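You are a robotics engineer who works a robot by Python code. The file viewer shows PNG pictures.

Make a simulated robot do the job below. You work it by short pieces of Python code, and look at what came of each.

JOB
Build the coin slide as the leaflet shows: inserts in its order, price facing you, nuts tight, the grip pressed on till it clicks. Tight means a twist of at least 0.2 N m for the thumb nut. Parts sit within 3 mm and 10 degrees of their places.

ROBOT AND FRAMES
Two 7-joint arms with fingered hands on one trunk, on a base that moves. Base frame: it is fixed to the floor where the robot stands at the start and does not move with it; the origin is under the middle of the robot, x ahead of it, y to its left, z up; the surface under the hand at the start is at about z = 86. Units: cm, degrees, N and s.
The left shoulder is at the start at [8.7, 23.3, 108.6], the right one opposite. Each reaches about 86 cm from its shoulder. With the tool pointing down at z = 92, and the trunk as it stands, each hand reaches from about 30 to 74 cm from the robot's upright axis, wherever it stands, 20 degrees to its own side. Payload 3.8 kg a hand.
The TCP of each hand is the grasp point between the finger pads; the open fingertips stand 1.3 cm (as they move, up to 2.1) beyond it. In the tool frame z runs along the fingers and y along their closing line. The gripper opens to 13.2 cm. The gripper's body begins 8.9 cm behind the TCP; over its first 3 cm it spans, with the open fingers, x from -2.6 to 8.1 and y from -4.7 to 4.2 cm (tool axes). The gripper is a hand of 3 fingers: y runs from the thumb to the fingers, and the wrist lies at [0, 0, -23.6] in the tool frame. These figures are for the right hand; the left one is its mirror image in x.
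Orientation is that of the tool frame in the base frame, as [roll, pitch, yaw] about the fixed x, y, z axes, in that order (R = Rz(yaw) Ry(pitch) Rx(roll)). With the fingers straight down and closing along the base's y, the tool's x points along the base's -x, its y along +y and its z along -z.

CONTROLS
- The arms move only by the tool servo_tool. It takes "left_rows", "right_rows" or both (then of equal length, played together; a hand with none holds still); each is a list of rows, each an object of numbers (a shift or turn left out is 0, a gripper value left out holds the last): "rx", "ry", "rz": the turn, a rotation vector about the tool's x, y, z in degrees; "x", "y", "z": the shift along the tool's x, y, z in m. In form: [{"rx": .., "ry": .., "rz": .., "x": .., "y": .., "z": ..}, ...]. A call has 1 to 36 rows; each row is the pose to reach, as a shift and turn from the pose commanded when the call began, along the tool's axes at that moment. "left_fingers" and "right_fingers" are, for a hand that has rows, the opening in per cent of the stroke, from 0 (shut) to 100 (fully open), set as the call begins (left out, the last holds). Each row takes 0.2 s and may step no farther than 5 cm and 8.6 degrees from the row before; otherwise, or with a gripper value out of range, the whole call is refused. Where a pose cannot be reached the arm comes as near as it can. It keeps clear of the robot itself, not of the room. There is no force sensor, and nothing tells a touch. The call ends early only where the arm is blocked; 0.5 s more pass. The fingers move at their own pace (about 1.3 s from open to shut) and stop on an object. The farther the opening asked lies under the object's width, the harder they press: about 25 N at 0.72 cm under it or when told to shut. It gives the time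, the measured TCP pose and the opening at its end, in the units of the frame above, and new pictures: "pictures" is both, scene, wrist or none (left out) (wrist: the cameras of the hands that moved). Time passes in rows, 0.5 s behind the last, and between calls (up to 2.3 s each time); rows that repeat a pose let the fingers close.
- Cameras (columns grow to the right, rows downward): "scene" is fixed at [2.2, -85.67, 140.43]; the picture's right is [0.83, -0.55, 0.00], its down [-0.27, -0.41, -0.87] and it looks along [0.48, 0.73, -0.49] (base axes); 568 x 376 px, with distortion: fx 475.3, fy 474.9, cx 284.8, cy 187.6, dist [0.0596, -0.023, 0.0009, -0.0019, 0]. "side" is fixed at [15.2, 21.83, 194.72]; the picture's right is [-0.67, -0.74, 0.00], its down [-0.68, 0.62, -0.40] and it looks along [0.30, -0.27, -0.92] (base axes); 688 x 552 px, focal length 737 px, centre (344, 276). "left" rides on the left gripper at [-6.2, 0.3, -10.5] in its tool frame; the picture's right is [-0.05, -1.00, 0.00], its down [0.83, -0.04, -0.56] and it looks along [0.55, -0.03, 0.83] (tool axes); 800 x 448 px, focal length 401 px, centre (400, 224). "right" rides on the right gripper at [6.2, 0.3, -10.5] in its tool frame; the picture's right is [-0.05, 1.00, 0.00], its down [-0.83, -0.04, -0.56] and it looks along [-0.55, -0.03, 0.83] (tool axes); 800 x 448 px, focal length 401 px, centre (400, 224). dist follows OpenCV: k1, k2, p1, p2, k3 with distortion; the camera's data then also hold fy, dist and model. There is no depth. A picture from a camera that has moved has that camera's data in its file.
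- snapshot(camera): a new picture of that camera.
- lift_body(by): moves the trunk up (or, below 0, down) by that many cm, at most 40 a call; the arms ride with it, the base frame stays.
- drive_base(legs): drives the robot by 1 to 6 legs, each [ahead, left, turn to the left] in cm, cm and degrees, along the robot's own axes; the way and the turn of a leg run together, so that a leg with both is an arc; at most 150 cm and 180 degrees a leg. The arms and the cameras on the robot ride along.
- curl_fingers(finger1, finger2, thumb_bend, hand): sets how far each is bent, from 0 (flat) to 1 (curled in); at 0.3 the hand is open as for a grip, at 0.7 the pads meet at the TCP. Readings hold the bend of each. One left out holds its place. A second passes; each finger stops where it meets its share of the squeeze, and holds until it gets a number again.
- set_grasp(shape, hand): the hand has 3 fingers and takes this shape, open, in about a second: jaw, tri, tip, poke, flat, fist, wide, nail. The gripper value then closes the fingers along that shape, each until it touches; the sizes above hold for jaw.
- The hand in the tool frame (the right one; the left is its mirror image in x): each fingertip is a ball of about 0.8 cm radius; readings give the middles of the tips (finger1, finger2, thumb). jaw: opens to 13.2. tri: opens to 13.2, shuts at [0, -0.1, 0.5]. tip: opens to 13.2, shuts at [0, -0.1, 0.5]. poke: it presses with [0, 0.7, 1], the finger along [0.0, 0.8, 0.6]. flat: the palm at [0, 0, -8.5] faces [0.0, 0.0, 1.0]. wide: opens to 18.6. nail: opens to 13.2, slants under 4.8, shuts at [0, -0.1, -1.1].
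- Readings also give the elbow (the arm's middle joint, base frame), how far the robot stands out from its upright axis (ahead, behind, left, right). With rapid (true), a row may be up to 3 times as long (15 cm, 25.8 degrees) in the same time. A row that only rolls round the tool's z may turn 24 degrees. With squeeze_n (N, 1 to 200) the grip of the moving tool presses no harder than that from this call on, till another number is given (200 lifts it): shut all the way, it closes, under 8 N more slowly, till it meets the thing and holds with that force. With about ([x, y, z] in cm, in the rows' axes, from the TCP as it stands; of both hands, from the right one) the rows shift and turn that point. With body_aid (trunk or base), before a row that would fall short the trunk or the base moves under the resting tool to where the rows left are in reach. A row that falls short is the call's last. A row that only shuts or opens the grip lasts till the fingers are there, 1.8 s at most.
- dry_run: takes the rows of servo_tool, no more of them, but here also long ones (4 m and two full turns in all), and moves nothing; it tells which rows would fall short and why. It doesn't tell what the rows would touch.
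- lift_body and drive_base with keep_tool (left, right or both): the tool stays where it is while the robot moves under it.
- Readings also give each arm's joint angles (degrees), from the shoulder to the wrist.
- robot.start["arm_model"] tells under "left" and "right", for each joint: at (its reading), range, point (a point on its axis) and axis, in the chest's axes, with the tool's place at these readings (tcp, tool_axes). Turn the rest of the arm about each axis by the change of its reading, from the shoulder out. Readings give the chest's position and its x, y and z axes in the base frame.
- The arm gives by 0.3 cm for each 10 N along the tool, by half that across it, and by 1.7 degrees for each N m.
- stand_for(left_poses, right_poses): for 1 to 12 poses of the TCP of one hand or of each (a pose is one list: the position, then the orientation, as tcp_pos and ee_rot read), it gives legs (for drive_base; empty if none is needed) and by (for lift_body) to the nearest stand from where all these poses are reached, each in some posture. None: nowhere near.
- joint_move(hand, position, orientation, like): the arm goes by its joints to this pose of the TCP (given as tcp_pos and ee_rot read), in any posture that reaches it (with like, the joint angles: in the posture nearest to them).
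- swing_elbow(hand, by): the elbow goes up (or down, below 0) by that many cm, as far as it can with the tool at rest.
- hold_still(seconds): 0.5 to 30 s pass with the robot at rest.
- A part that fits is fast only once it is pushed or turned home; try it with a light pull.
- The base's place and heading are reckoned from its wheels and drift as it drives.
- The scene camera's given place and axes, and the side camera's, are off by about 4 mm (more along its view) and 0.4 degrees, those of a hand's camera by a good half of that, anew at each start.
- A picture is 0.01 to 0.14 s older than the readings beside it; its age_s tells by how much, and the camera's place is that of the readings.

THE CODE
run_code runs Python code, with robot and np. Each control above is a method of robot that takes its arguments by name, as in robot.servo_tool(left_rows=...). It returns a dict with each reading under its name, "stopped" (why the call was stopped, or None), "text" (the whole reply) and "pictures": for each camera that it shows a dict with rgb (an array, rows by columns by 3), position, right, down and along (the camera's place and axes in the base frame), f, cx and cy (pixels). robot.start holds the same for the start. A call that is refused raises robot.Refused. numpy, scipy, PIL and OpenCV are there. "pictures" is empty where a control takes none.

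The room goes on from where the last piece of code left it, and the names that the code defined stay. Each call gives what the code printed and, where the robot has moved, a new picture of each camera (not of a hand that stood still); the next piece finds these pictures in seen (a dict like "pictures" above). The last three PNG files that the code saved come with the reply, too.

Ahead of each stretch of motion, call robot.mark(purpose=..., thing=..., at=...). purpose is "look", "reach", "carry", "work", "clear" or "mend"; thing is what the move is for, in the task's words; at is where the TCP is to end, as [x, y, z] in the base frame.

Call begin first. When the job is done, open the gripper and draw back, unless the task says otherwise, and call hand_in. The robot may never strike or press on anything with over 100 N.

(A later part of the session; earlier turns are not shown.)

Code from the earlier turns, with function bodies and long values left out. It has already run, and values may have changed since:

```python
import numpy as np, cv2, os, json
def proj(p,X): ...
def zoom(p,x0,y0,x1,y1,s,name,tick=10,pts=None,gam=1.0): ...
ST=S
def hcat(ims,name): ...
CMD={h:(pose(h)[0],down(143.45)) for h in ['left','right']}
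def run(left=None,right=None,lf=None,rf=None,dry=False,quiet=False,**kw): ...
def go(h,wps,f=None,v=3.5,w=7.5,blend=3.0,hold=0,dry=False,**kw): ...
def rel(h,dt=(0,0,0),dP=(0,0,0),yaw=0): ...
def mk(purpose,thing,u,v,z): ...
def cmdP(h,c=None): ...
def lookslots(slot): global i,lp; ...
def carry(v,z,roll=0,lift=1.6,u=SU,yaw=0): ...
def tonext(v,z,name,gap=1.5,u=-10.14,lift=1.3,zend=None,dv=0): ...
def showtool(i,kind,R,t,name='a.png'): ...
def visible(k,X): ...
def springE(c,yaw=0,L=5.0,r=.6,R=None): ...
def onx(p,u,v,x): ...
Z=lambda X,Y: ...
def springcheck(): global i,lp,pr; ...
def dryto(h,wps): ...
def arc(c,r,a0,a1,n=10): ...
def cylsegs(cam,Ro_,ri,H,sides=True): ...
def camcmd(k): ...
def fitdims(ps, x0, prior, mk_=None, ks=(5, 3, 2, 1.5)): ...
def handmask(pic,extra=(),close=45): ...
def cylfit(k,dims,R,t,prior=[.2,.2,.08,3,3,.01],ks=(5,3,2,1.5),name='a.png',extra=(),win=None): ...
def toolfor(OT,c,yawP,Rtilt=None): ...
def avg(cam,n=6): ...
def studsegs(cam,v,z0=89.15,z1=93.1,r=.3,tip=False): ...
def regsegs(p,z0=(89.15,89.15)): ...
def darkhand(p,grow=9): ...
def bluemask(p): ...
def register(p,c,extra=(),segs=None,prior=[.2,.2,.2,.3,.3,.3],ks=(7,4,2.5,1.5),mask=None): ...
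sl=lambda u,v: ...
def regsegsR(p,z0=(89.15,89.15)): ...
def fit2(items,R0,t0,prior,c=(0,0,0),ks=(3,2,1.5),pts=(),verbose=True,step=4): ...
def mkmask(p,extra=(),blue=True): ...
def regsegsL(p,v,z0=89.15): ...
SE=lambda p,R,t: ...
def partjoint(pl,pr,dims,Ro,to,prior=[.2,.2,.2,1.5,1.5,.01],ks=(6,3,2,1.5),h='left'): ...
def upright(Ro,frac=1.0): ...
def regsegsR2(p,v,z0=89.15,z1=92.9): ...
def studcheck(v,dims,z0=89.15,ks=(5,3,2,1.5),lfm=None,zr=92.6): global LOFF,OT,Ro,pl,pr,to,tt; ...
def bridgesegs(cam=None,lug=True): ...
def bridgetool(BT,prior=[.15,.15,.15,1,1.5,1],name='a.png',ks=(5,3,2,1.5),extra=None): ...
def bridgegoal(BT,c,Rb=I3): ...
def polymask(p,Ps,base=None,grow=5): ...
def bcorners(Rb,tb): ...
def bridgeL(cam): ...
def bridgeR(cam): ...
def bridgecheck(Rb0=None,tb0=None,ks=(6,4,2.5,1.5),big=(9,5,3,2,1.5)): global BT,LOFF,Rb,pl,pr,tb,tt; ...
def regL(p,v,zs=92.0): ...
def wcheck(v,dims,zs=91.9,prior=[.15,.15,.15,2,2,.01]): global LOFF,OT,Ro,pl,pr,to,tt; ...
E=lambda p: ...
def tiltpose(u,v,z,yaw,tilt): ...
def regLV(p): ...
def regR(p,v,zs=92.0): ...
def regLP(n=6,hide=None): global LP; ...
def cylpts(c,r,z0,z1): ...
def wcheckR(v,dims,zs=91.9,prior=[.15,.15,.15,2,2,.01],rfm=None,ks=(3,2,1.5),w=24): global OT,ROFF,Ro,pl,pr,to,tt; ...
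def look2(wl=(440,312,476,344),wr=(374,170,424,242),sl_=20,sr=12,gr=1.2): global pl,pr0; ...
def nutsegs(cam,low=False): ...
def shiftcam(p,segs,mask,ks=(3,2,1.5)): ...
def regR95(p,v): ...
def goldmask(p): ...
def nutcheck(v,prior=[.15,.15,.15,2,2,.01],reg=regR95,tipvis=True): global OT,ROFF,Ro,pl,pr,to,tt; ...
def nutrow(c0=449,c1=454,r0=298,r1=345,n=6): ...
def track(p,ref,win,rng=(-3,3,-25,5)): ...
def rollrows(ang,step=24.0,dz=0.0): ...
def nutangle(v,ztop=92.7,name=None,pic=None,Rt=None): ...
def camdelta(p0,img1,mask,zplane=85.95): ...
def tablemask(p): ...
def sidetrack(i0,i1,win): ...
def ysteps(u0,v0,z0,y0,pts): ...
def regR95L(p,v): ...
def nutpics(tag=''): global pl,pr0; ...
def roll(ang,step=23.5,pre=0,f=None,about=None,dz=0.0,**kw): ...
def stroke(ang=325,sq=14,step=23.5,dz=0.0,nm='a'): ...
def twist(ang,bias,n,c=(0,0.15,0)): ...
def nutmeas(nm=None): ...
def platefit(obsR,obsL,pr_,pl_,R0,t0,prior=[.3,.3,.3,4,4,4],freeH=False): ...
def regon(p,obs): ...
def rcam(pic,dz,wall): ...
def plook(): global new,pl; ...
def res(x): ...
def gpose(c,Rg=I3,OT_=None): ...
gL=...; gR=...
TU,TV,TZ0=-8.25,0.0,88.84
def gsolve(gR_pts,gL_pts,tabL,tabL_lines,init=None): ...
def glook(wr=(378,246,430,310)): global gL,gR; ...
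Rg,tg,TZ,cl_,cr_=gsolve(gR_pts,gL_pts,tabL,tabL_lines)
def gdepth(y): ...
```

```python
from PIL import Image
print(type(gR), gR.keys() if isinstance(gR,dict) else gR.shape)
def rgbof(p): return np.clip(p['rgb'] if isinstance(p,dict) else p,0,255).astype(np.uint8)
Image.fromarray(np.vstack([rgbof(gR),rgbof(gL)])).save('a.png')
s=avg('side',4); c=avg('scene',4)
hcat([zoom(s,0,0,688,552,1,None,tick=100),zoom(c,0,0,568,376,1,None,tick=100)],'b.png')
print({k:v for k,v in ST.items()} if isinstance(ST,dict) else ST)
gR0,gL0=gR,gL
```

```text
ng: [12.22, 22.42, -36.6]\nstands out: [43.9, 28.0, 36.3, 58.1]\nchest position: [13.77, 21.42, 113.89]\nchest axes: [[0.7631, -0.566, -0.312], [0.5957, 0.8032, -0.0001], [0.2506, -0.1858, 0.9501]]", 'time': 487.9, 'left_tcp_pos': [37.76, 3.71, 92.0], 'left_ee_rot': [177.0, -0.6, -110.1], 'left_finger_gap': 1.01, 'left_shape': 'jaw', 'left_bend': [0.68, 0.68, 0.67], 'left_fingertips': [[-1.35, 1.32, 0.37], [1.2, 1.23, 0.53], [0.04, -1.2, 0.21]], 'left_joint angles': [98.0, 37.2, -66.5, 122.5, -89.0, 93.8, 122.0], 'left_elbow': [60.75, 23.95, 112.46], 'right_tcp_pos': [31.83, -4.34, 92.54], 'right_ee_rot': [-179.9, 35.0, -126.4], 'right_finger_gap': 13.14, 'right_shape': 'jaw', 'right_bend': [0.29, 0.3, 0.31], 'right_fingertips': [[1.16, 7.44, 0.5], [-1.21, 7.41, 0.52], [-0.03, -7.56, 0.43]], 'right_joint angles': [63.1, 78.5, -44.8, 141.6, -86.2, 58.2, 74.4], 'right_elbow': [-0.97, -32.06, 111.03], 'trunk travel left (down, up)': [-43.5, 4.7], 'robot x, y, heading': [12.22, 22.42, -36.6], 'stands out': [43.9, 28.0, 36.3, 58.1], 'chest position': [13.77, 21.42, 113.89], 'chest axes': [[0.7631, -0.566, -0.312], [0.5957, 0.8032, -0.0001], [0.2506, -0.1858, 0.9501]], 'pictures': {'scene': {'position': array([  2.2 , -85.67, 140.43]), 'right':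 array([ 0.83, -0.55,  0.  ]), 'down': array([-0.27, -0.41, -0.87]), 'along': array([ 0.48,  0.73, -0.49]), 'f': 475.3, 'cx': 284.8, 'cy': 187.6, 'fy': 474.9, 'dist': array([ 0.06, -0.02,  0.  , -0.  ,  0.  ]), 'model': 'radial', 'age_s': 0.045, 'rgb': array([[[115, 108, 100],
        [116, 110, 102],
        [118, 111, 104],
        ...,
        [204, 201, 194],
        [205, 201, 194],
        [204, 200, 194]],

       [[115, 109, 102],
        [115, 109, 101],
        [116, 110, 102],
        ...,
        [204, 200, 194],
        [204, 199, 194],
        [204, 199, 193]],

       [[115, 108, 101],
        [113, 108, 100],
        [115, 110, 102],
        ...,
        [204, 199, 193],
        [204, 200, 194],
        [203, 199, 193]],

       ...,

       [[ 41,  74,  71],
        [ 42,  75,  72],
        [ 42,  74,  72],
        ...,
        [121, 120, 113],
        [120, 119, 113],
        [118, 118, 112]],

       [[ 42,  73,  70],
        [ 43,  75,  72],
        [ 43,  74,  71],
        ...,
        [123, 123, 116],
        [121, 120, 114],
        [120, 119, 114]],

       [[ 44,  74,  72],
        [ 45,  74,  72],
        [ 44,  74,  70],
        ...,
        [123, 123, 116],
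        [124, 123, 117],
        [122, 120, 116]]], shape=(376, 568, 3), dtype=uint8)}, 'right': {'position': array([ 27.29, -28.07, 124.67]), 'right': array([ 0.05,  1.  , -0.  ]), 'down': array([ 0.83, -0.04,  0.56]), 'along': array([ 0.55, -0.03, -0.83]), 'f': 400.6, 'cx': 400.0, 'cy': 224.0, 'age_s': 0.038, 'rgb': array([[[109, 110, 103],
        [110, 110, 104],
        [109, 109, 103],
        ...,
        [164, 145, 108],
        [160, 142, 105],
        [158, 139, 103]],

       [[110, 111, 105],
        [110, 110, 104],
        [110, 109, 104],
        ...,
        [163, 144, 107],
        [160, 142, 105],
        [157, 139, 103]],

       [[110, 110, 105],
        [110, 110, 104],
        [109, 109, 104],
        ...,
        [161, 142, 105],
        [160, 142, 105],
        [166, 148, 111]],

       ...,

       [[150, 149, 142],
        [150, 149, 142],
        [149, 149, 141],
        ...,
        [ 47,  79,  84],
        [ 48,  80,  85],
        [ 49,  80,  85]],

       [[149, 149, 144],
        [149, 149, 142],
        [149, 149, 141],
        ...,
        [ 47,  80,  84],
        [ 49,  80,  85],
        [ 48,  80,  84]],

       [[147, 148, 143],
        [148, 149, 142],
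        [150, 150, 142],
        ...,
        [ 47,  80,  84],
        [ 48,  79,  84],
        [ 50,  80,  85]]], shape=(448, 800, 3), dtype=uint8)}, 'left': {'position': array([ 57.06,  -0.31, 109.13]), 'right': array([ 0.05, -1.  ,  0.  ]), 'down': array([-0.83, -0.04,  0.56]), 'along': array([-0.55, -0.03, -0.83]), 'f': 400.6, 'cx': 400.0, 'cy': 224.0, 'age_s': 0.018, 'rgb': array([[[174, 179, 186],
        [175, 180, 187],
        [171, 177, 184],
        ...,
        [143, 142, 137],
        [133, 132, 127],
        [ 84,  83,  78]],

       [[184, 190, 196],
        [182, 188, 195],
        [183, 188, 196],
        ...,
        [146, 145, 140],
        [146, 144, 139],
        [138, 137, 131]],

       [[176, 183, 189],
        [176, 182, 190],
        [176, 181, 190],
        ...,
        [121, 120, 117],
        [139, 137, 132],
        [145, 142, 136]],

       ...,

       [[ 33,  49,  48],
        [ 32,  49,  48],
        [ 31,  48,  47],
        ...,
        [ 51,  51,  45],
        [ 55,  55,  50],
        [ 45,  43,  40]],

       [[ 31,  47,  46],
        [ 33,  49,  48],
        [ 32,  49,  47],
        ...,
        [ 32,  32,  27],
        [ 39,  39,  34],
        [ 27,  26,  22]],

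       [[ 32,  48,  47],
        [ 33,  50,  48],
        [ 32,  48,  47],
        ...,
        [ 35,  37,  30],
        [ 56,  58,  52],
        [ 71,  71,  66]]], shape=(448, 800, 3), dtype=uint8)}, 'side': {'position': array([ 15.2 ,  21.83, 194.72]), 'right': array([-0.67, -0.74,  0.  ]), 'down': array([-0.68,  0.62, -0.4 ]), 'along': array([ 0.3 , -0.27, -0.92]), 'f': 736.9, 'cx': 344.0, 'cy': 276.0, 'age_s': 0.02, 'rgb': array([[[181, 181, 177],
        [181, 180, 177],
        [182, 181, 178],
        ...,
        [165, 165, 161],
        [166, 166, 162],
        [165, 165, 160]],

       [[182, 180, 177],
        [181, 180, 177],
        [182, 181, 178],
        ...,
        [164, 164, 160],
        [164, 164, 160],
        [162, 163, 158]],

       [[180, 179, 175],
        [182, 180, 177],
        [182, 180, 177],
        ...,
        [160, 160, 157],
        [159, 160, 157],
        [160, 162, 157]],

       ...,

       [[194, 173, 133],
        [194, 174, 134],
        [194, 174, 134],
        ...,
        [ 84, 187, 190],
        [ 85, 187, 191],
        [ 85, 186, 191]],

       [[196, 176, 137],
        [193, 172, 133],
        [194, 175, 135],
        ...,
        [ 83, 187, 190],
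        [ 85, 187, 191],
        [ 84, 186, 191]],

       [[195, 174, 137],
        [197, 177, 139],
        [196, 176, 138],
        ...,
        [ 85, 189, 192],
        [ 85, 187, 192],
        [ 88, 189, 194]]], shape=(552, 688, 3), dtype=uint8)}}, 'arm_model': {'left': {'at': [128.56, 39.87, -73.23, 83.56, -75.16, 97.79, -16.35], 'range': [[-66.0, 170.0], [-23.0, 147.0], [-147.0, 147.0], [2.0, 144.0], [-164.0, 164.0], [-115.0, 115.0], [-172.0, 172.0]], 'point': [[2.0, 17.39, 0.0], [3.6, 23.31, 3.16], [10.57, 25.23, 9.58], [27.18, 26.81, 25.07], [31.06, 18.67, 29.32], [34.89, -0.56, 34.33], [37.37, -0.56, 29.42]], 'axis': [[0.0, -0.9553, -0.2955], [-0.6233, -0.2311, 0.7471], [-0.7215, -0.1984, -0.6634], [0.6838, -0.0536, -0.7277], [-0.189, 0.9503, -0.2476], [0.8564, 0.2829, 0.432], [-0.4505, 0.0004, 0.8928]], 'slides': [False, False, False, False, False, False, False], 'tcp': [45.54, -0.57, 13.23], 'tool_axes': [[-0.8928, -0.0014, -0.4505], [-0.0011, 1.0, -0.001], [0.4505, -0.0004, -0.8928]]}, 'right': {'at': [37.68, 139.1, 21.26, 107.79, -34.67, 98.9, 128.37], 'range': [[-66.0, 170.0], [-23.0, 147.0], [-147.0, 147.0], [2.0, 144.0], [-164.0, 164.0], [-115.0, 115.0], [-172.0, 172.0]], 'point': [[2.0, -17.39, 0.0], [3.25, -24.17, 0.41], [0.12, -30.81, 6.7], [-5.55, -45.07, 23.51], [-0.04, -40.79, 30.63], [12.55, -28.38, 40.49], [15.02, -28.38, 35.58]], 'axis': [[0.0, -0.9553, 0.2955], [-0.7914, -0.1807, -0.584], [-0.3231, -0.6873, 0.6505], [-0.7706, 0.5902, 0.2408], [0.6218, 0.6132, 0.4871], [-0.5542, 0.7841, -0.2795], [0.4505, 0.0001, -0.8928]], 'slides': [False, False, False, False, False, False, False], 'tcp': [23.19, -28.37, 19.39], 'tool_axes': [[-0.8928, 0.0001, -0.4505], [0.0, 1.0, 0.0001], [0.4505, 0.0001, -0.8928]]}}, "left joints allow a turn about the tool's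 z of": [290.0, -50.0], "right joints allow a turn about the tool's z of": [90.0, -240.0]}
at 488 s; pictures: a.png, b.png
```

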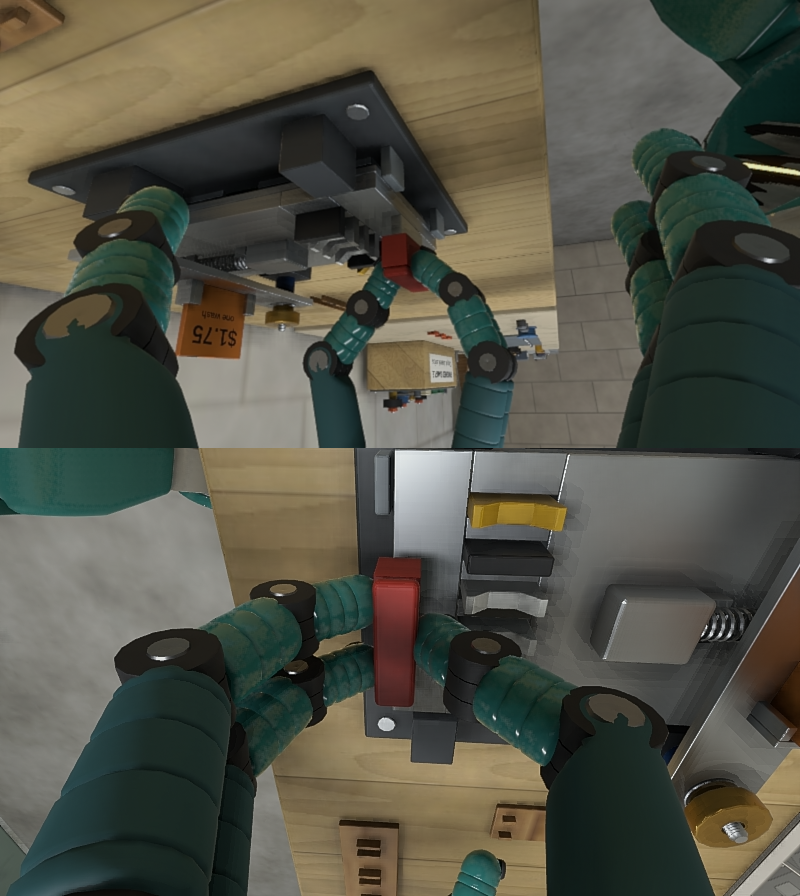

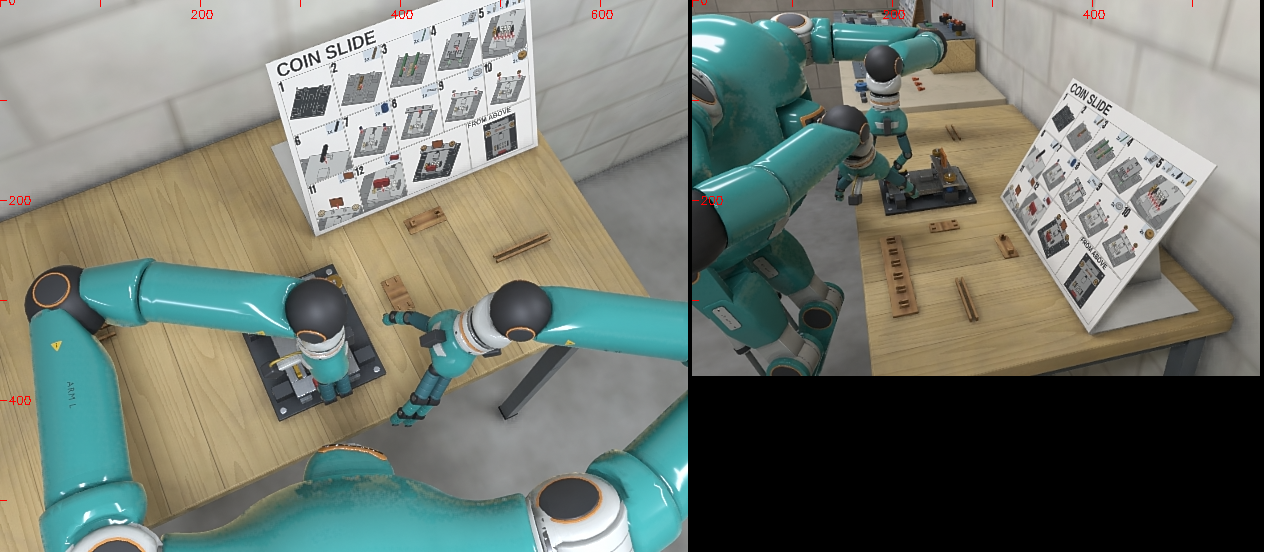

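```python
mk('work','grip',-8.16,-0.03,91.8)
p0=CMD['left']
r=run(left=[rel('left',dP=(0,0,-d)) for d in (0.25,0.5,0.7)])
print(r['left_tcp_pos'],r['left_ee_rot'],r['left_fingertips'])
glook((378,212,430,276))
```

```text
left t=488.9 P=[-8.23  0.02 91.83] yawP=268.17 act-cmd(P)=[-0.07  0.05  0.73] rot=[0.14 0.34 0.13] gap=1.08 q=[97.8, 37.3, -66.6, 122.6, -89.4, 93.6, 122.0] tips=[[-1.24, 1.21, 0.45], [1.2, 1.23, 0.53], [0.04, -1.2, 0.21]] chz=113.86
[37.83, 3.72, 91.93] [176.9, -0.9, -110.1] [[-1.24, 1.21, 0.45], [1.2, 1.23, 0.53], [0.04, -1.2, 0.21]]
at 489 s; pictures: scene, side, a.png
```

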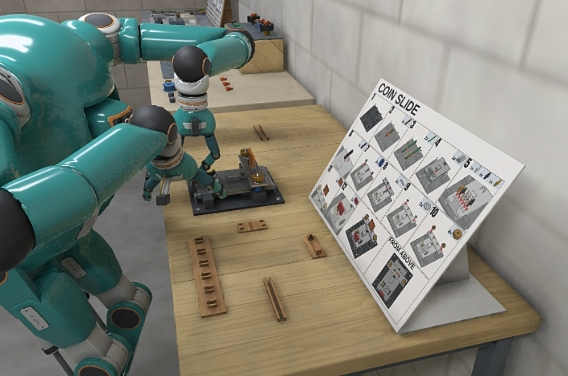

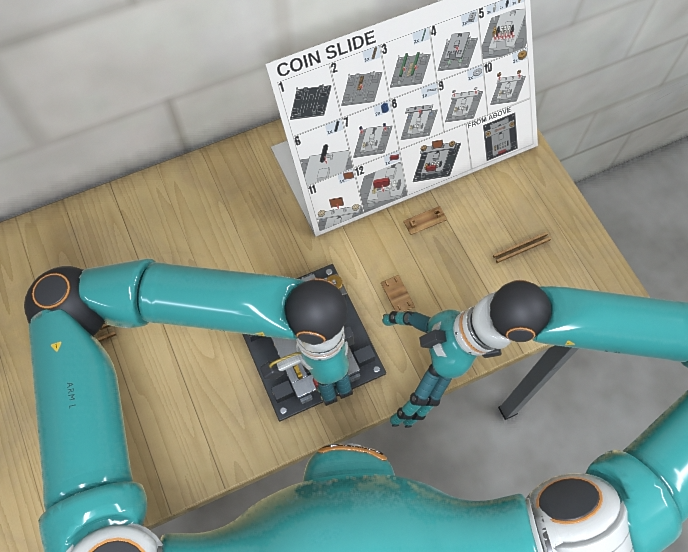

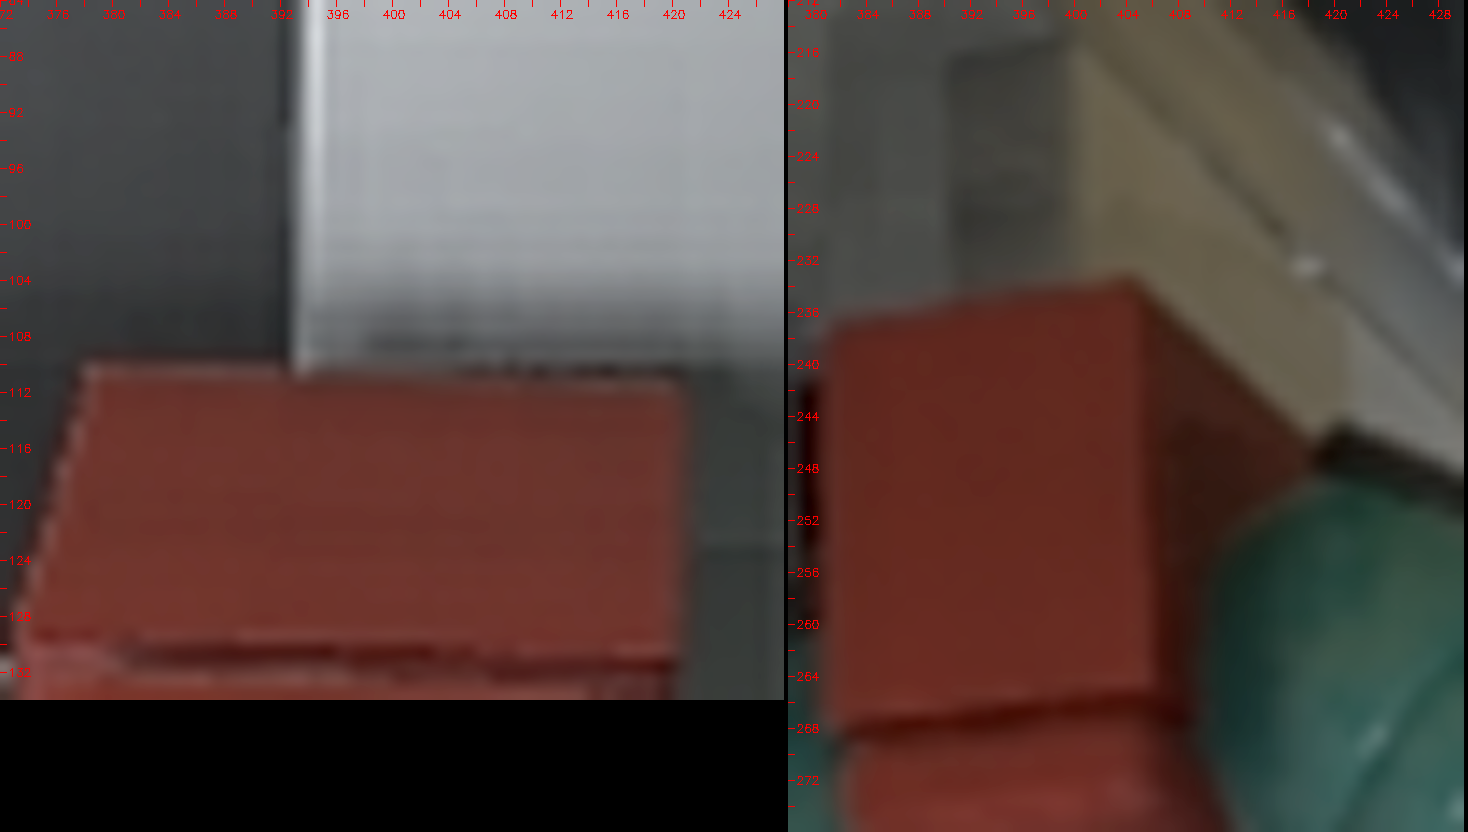

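```python
gR1,gL1=gR,gL
mk('work','grip',-8.16,-0.03,92.35)
r=run(left=[rel('left',dP=(0,0,d)) for d in (0.6,1.0,1.25)])
print(r['left_tcp_pos'],r['left_ee_rot'],r['left_fingertips'])
glook((378,212,430,276))
hcat([zoom(gR1,340,150,460,300,6,None,tick=10,gam=.7),zoom(gR,340,150,460,300,6,None,tick=10,gam=.7)],'b.png')
```

```text
left t=489.9 P=[-8.18  0.2  92.24] yawP=268.33 act-cmd(P)=[-0.01  0.24 -0.11] rot=[ 0.1  -0.13 -0.06] gap=0.98 q=[98.3, 37.3, -66.3, 122.7, -88.6, 94.1, 122.2] tips=[[-1.24, 1.21, 0.45], [1.2, 1.23, 0.53], [-0.07, -1.14, 0.36]] chz=113.86
[37.8, 3.76, 92.28] [177.1, -0.5, -110.1] [[-1.24, 1.21, 0.45], [1.2, 1.23, 0.53], [-0.07, -1.14, 0.36]]
at 490 s; pictures: scene, left, side, a.png, b.png
```

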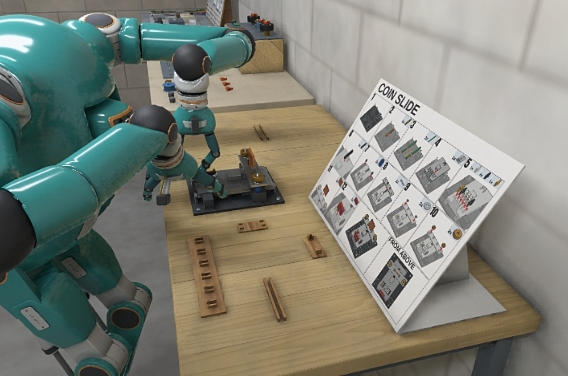

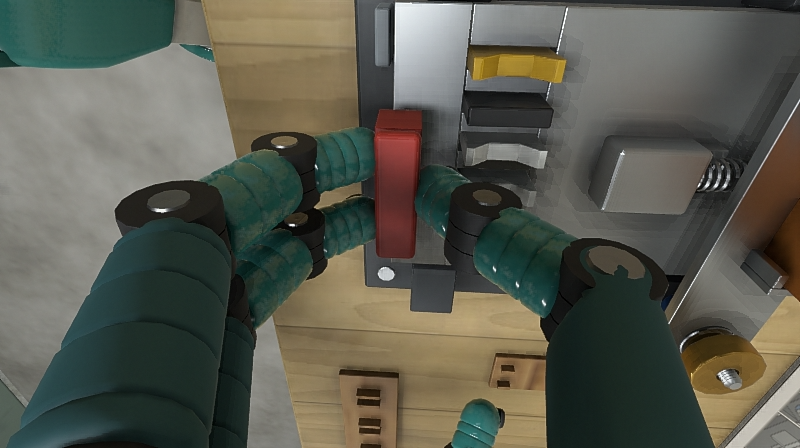

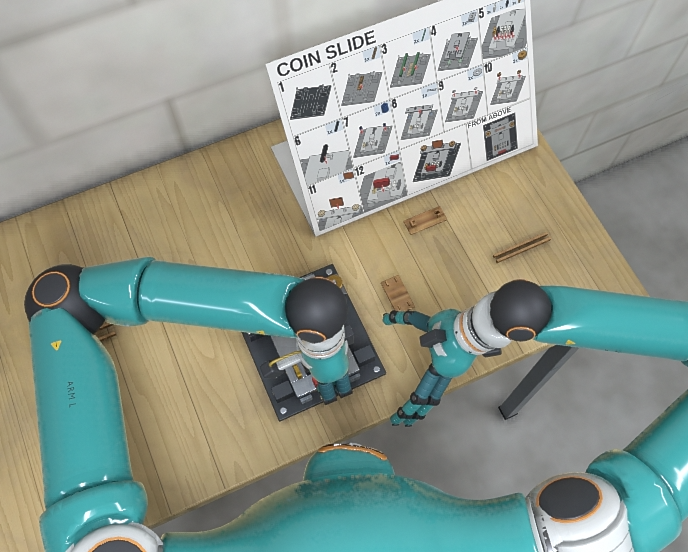

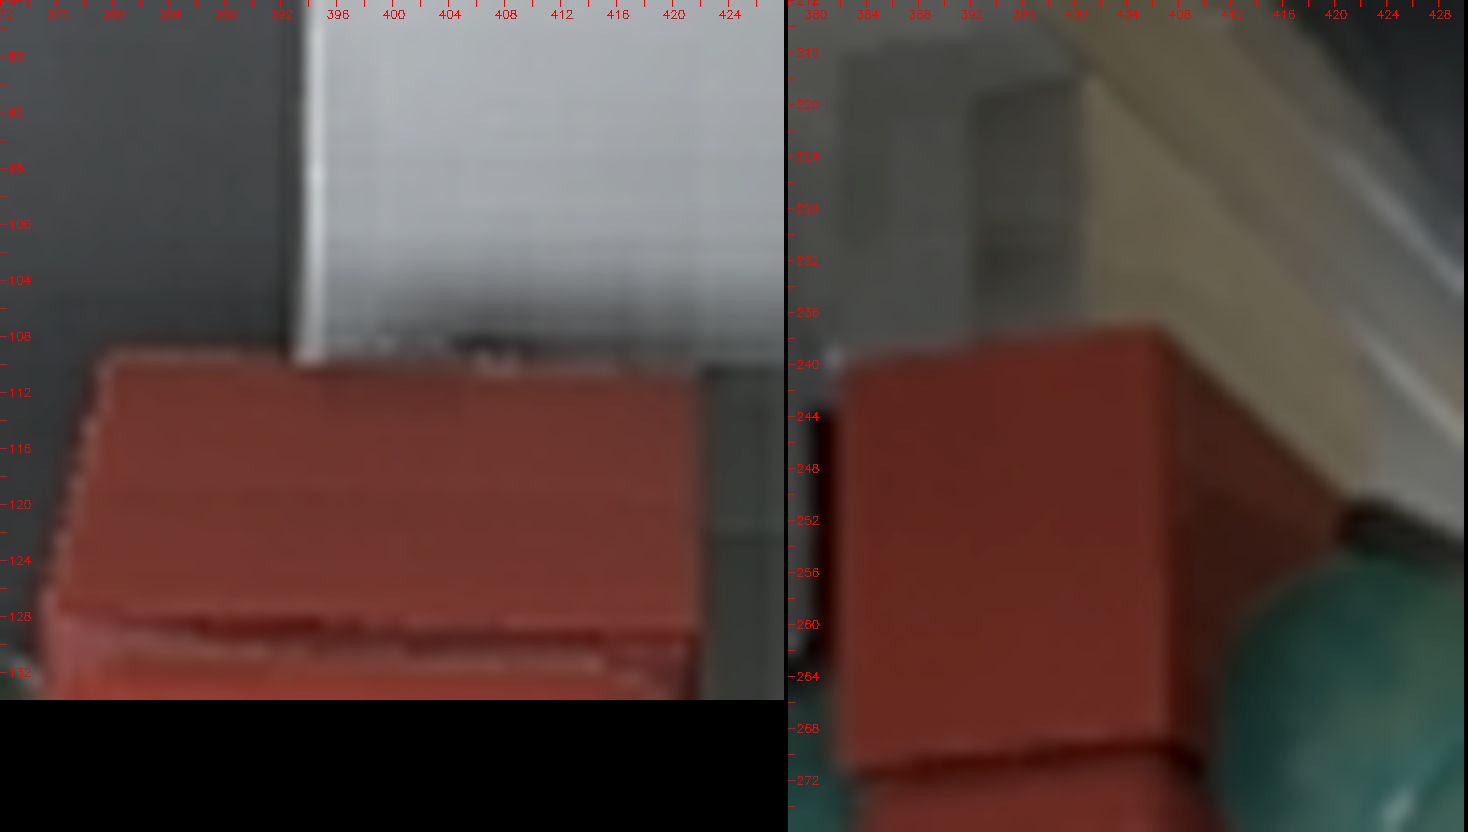

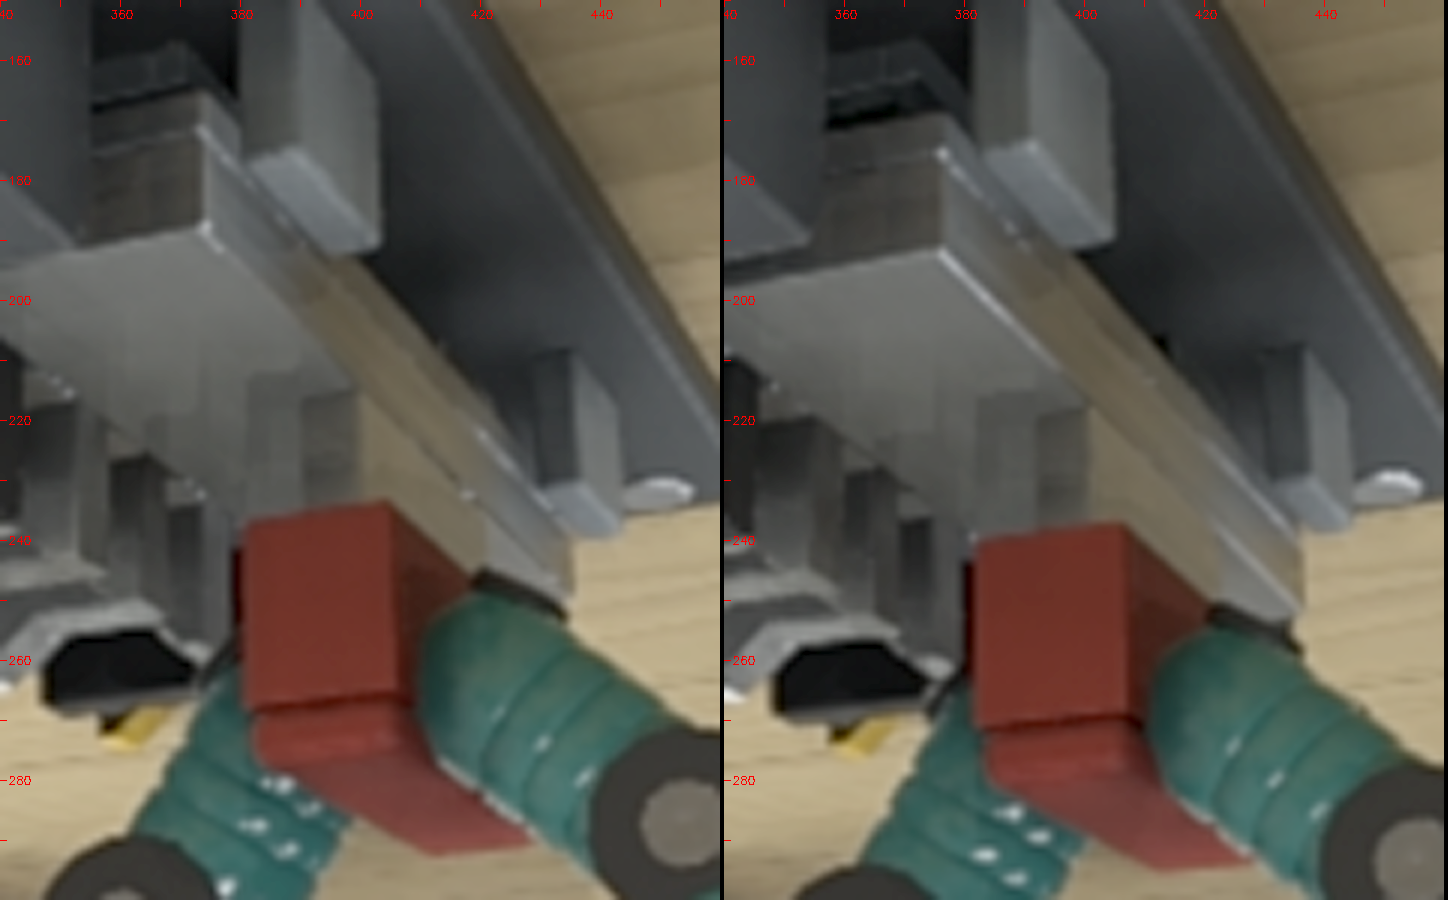

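```python
gR2,gL2=gR,gL
gR3=avg('right',16); gL3=avg('left',16)
import cv2
from scipy.ndimage import map_coordinates, gaussian_filter
from scipy.optimize import least_squares
def arr(p): return (p['rgb'] if isinstance(p,dict) else p).astype(float)
def edge(p,a,b,half=3.0,ch=None):
    # subpixel offset of the edge along the normal of segment a-b
    im=arr(p); im=(im[...,0]-im[...,1]) if ch=='r' else (im[...,0]-im[...,2]) if ch=='y' else im.mean(2)
    a=np.array(a,float); b=np.array(b,float); d=(b-a)/np.linalg.norm(b-a); n=np.array([-d[1],d[0]])
    ts=np.linspace(0,1,15); ss=np.arange(-half,half+.01,.1)
    P=a[None,None]+ts[:,None,None]*(b-a)[None,None]+ss[None,:,None]*n[None,None]
    pr=map_coordinates(im,[P[...,1]-.5,P[...,0]-.5],order=3).mean(0); g=np.abs(np.gradient(pr)); k=g.argmax()
    w=np.clip(g-0.5*g[k],0,None); w[np.abs(ss-ss[k])>1.6]=0
    s=(w*ss).sum()/w.sum(); return (a+b)/2+s*n
for nm,p,dy,dx in (('8N',gR0,0,0),('29N',gR1,.3,-1),('pull',gR2,3.7,0),('pull later',gR3,3.7,0)):
    gb=edge(p,(391+dx,235.2+dy),(399+dx,234.1+dy),ch='r')
    tb=edge(p,(392+dx,216.0+dy),(398+dx,214.9+dy))
    gl=edge(p,(381.5+dx,252+dy),(381.5+dx,262+dy),ch='r')
    tl=edge(p,(391.3+dx,219+dy),(391.5+dx,231+dy)); tr=edge(p,(400.5+dx,219+dy),(400.5+dx,231+dy),ch='y')
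    gr=edge(p,(406.5+dx,238+dy),(407+dx,260+dy),ch='r')
    print(nm,'gap rows %.2f'%(gb[1]-tb[1]),'gb',gb.round(2),'tb',tb.round(2),'grip l/r %.2f %.2f'%(gl[0],gr[0]),'tab l/r %.2f %.2f'%(tl[0],tr[0]),'rel %.2f %.2f'%(tl[0]-gl[0],gr[0]-tr[0]))
for nm,p in (('8N',gL0),('29N',gL1),('pull',gL2),('pull later',gL3)):
    se=edge(p,(393.5,88),(393.5,104)); gl=edge(p,(377.5,113),(374.5,125),ch='r'); gr=edge(p,(421,114),(421,126),ch='r'); gt=edge(p,(384,109.6),(416,110.6),ch='r')
    print(nm,'slide edge %.2f'%se[0],'grip l %.2f r %.2f top %.2f'%(gl[0],gr[0],gt[1]),'rel %.2f %.2f'%(se[0]-gl[0],gr[0]-se[0]))
hcat([zoom(p,378,208,418,248,11,None,tick=4,gam=.6) for p in (gR0,gR1,gR2,gR3)],'a.png')
print([n for n in ('TU','TZ') ], TU,TZ)
```

```text
8N gap rows 19.28 gb [394.98 234.48] tb [394.95 215.2 ] grip l/r 381.48 406.99 tab l/r 391.25 401.37 rel 9.77 5.62
29N gap rows 19.25 gb [393.98 234.8 ] tb [393.96 215.55] grip l/r 380.46 405.92 tab l/r 390.14 399.92 rel 9.68 6.00
pull gap rows 19.57 gb [394.98 238.22] tb [394.91 218.65] grip l/r 381.54 407.24 tab l/r 391.97 401.16 rel 10.43 6.09
pull later gap rows 19.56 gb [394.98 238.2 ] tb [394.91 218.65] grip l/r 381.50 407.28 tab l/r 391.95 401.18 rel 10.45 6.10
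8N slide edge 393.91 grip l 375.84 r 420.93 top 109.96 rel 18.07 27.02
29N slide edge 393.51 grip l 375.70 r 420.82 top 110.86 rel 17.81 27.31
pull slide edge 393.90 grip l 376.89 r 421.90 top 110.01 rel 17.01 28.00
pull later slide edge 393.90 grip l 376.88 r 421.90 top 109.99 rel 17.02 28.01
['TU', 'TZ'] -8.25 91.59461475184816
at 490 s; pictures: a.png
```

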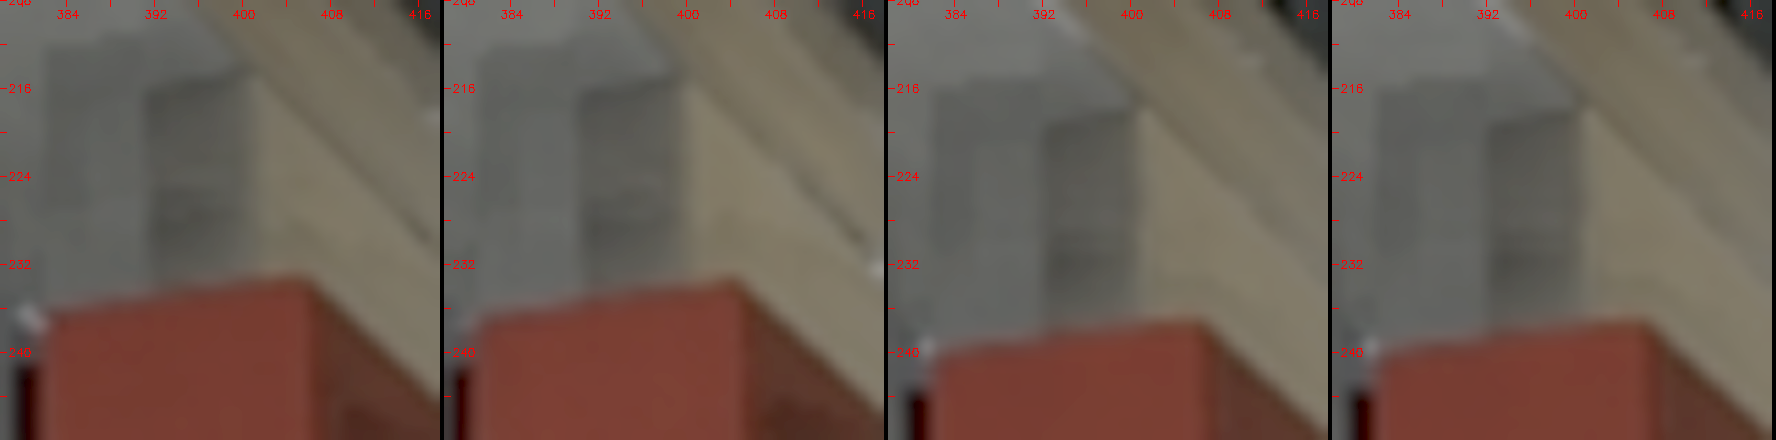

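```python
hcat([zoom(gR0,330,140,420,230,10,None,tick=10,gam=.6),zoom(gR3,330,140,420,230,10,None,tick=10,gam=.6)],'a.png')
hcat([zoom(gL0,350,0,480,110,7,None,tick=10,gam=.6),zoom(gL3,350,0,480,110,7,None,tick=10,gam=.6)],'b.png')
hcat([zoom(gL0,350,220,480,330,7,None,tick=10,gam=.6),zoom(gL3,350,220,480,330,7,None,tick=10,gam=.6)],'c.png')
for q in [(TU-0.25,-1.75,88.84),(TU+0.25,-1.75,88.84),(TU-0.655,-2.15,90.04),(TU+0.655,-2.15,90.04)]: print(q,proj(cr_,q)[0].round(2))
```

```text
(-8.5, -1.75, 88.84) [400.73 214.17]
(-8.0, -1.75, 88.84) [391.73 215.69]
(-8.905, -2.15, 90.04) [406.21 232.39]
(-7.595, -2.15, 90.04) [381.75 236.14]
at 490 s; pictures: a.png, b.png, c.png
```

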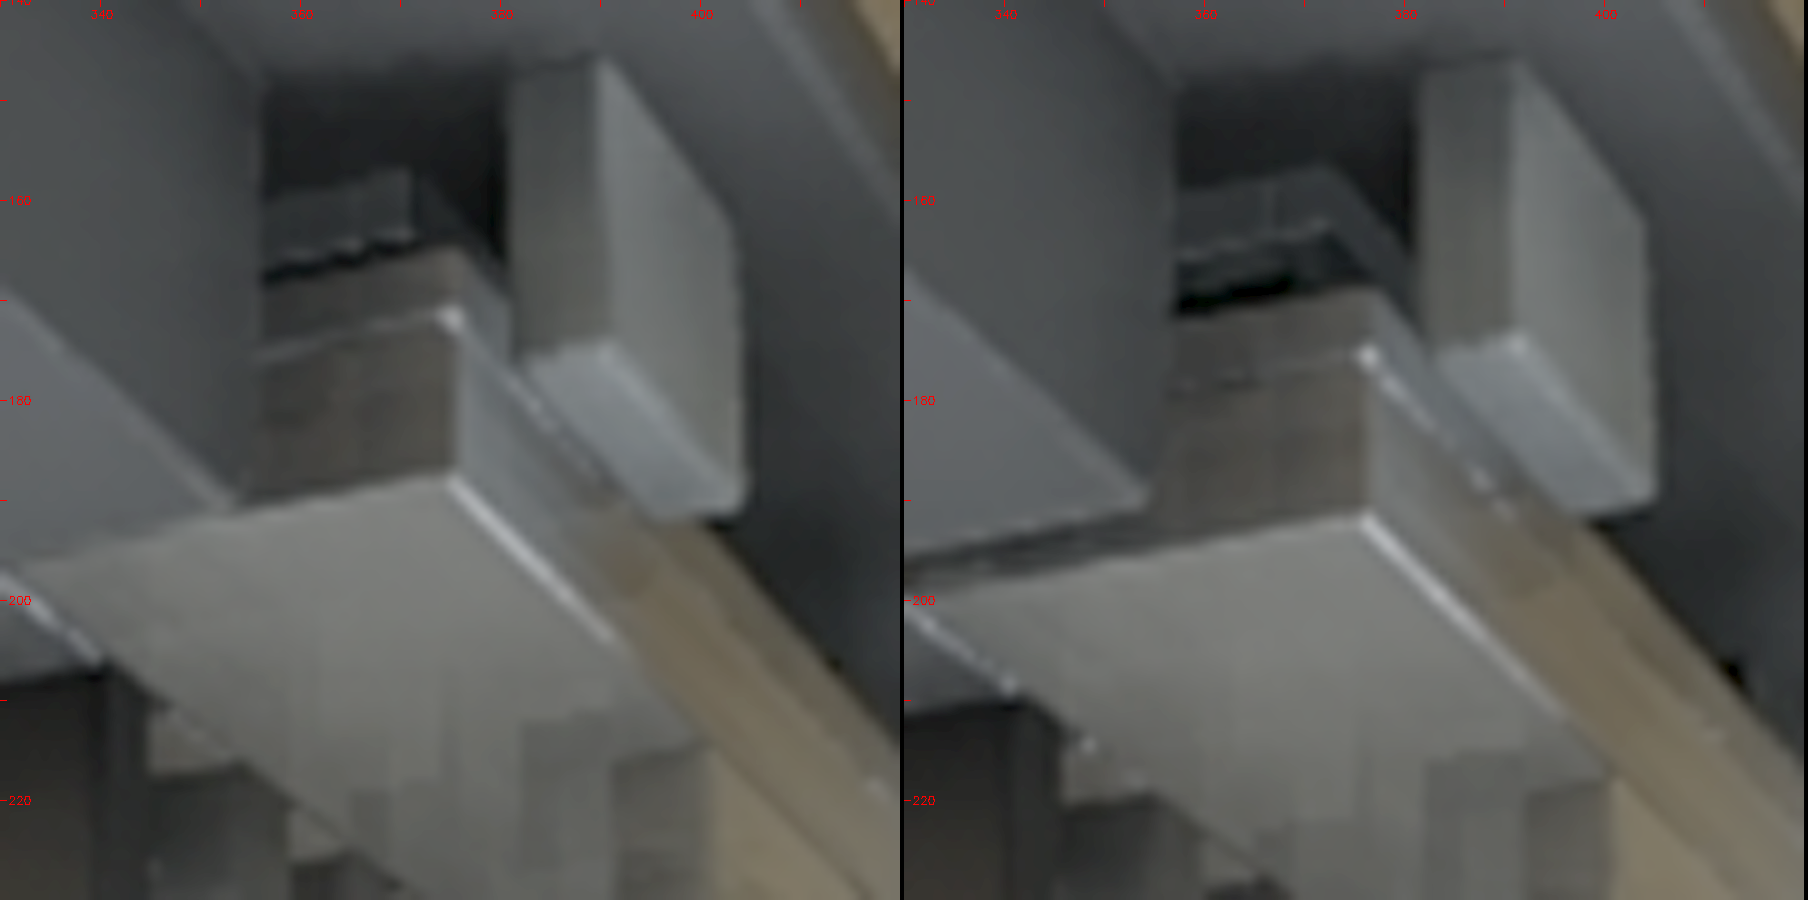

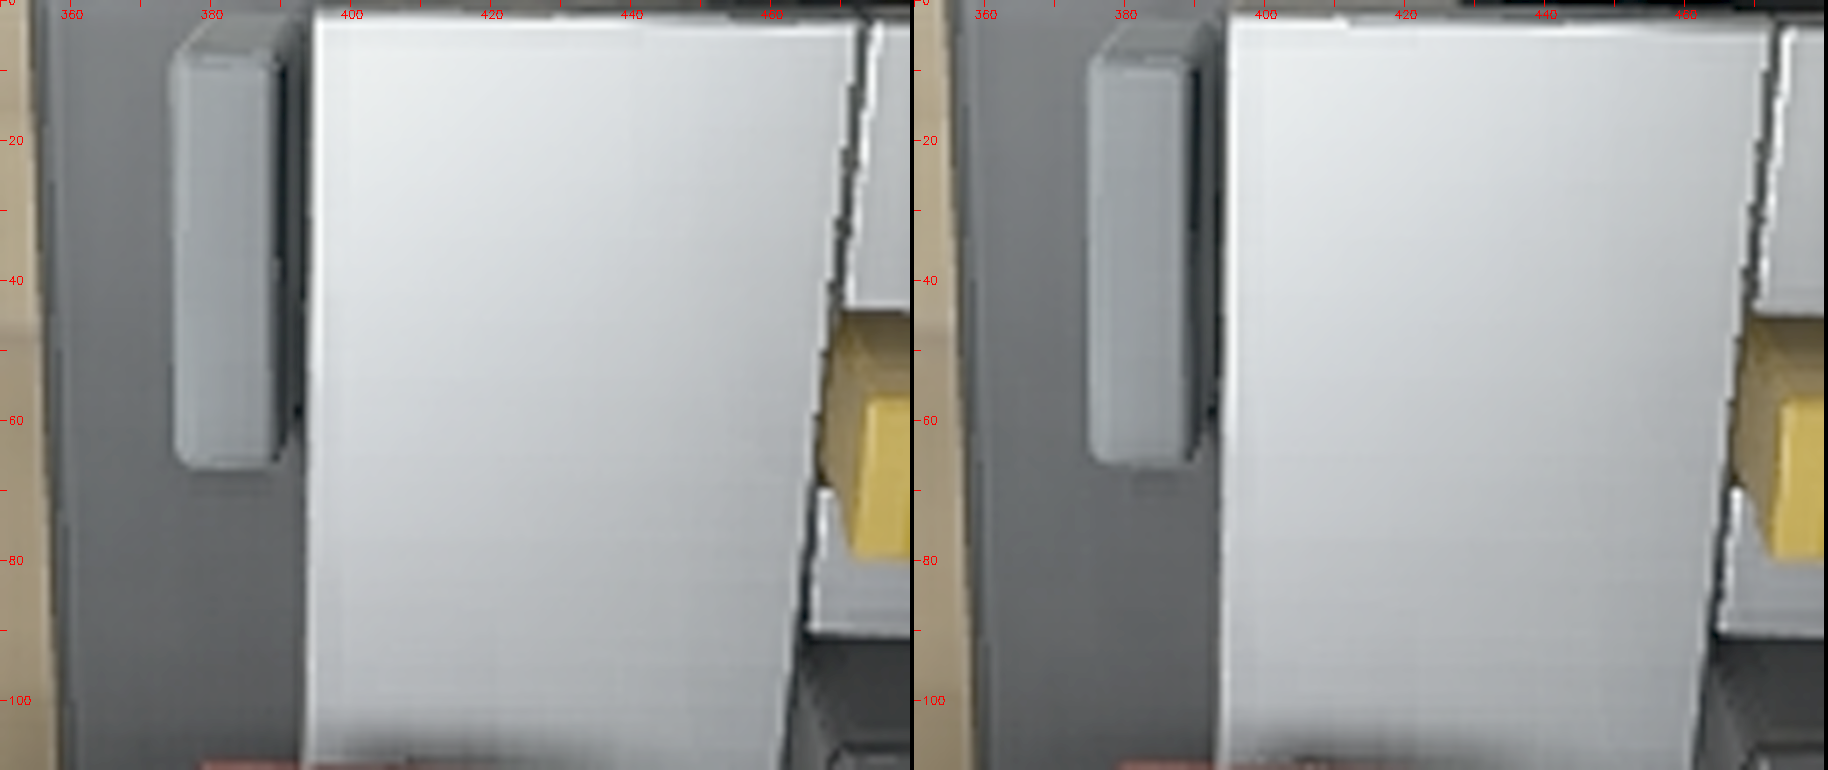

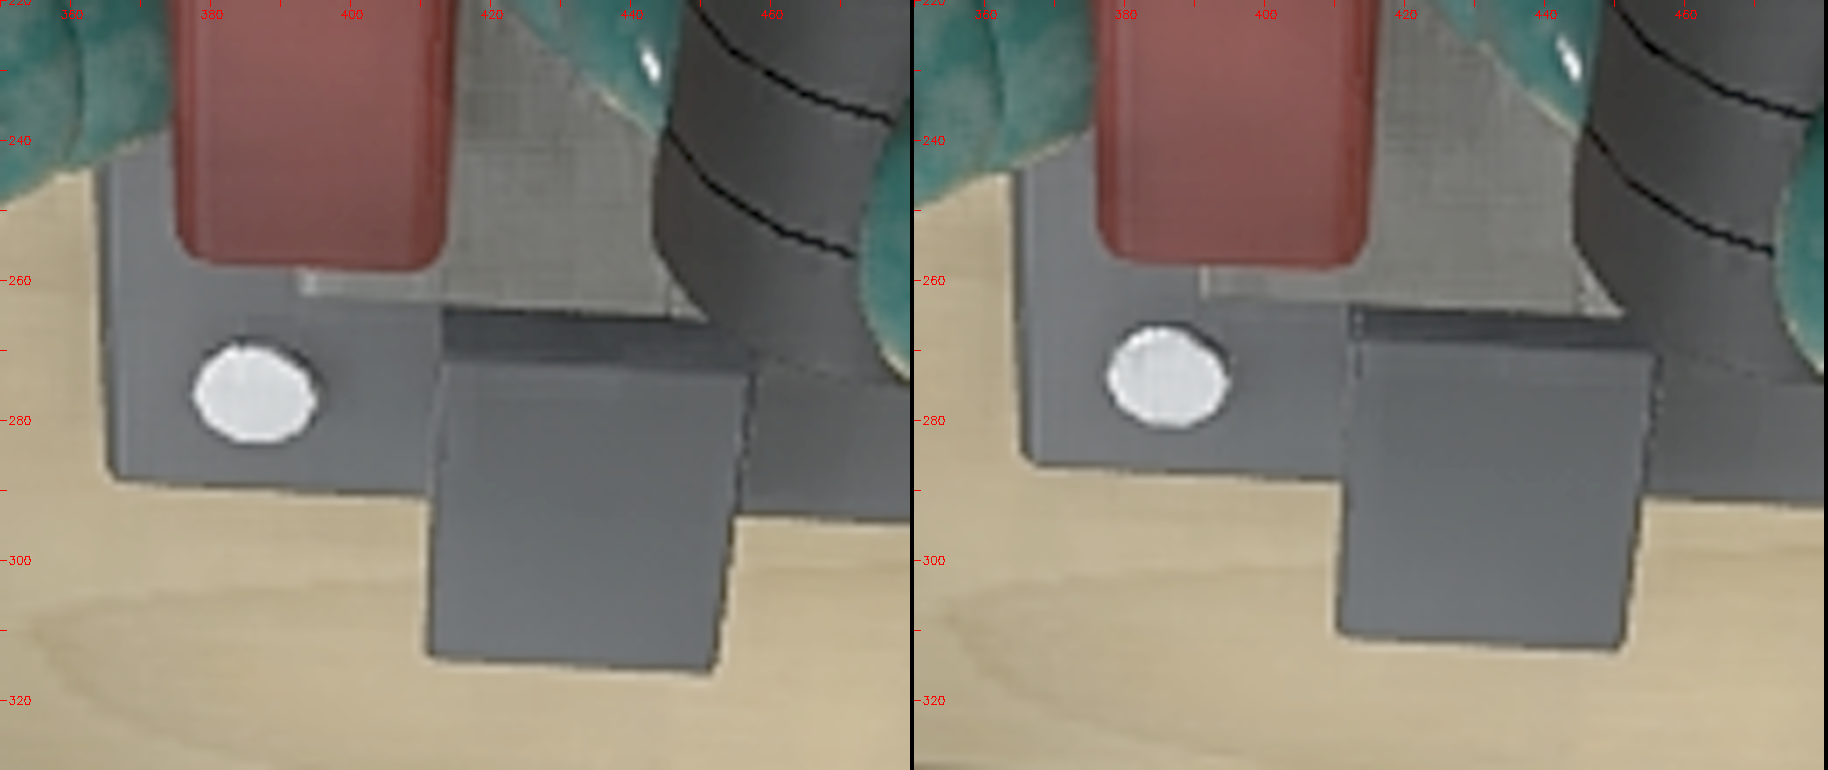

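```python
mk('work','grip',-8.16,-0.03,91.8)
r=run(left=[rel('left',dP=(0,0,-d)) for d in (0.4,0.9,1.4,1.75)])
print(r['left_tcp_pos'],r['left_ee_rot'],r['left_fingertips'])
glook((378,212,430,276)); gR4,gL4=gR,gL
for dy,dx in ((.3,-1),(.6,-1.6)):
    p=gR4
    gb=edge(p,(391+dx,235.2+dy),(399+dx,234.1+dy),ch='r'); tb=edge(p,(392+dx,216.0+dy),(398+dx,214.9+dy))
    print('gap rows %.2f'%(gb[1]-tb[1]),gb.round(2),tb.round(2))
hcat([zoom(gR0,340,150,460,300,6,None,tick=10,gam=.7),zoom(gR4,340,150,460,300,6,None,tick=10,gam=.7)],'b.png')
```

```text
left t=491.0 P=[-8.2   0.01 91.87] yawP=268.18 act-cmd(P)=[-0.04  0.04  1.27] rot=[0.22 0.53 0.13] gap=1.22 q=[97.6, 37.3, -66.6, 122.7, -89.8, 93.6, 121.9] tips=[[-1.2, 1.27, 0.38], [1.21, 1.16, 0.41], [-0.03, -1.1, 0.28]] chz=114.01
[37.83, 3.74, 91.86] [177.2, -1.0, -110.2] [[-1.2, 1.27, 0.38], [1.21, 1.16, 0.41], [-0.03, -1.1, 0.28]]
gap rows 19.35 [394.03 235.17] [394.01 215.83]
gap rows 19.30 [393.4  235.27] [393.39 215.97]
at 491 s; pictures: scene, left, side, a.png, b.png
```

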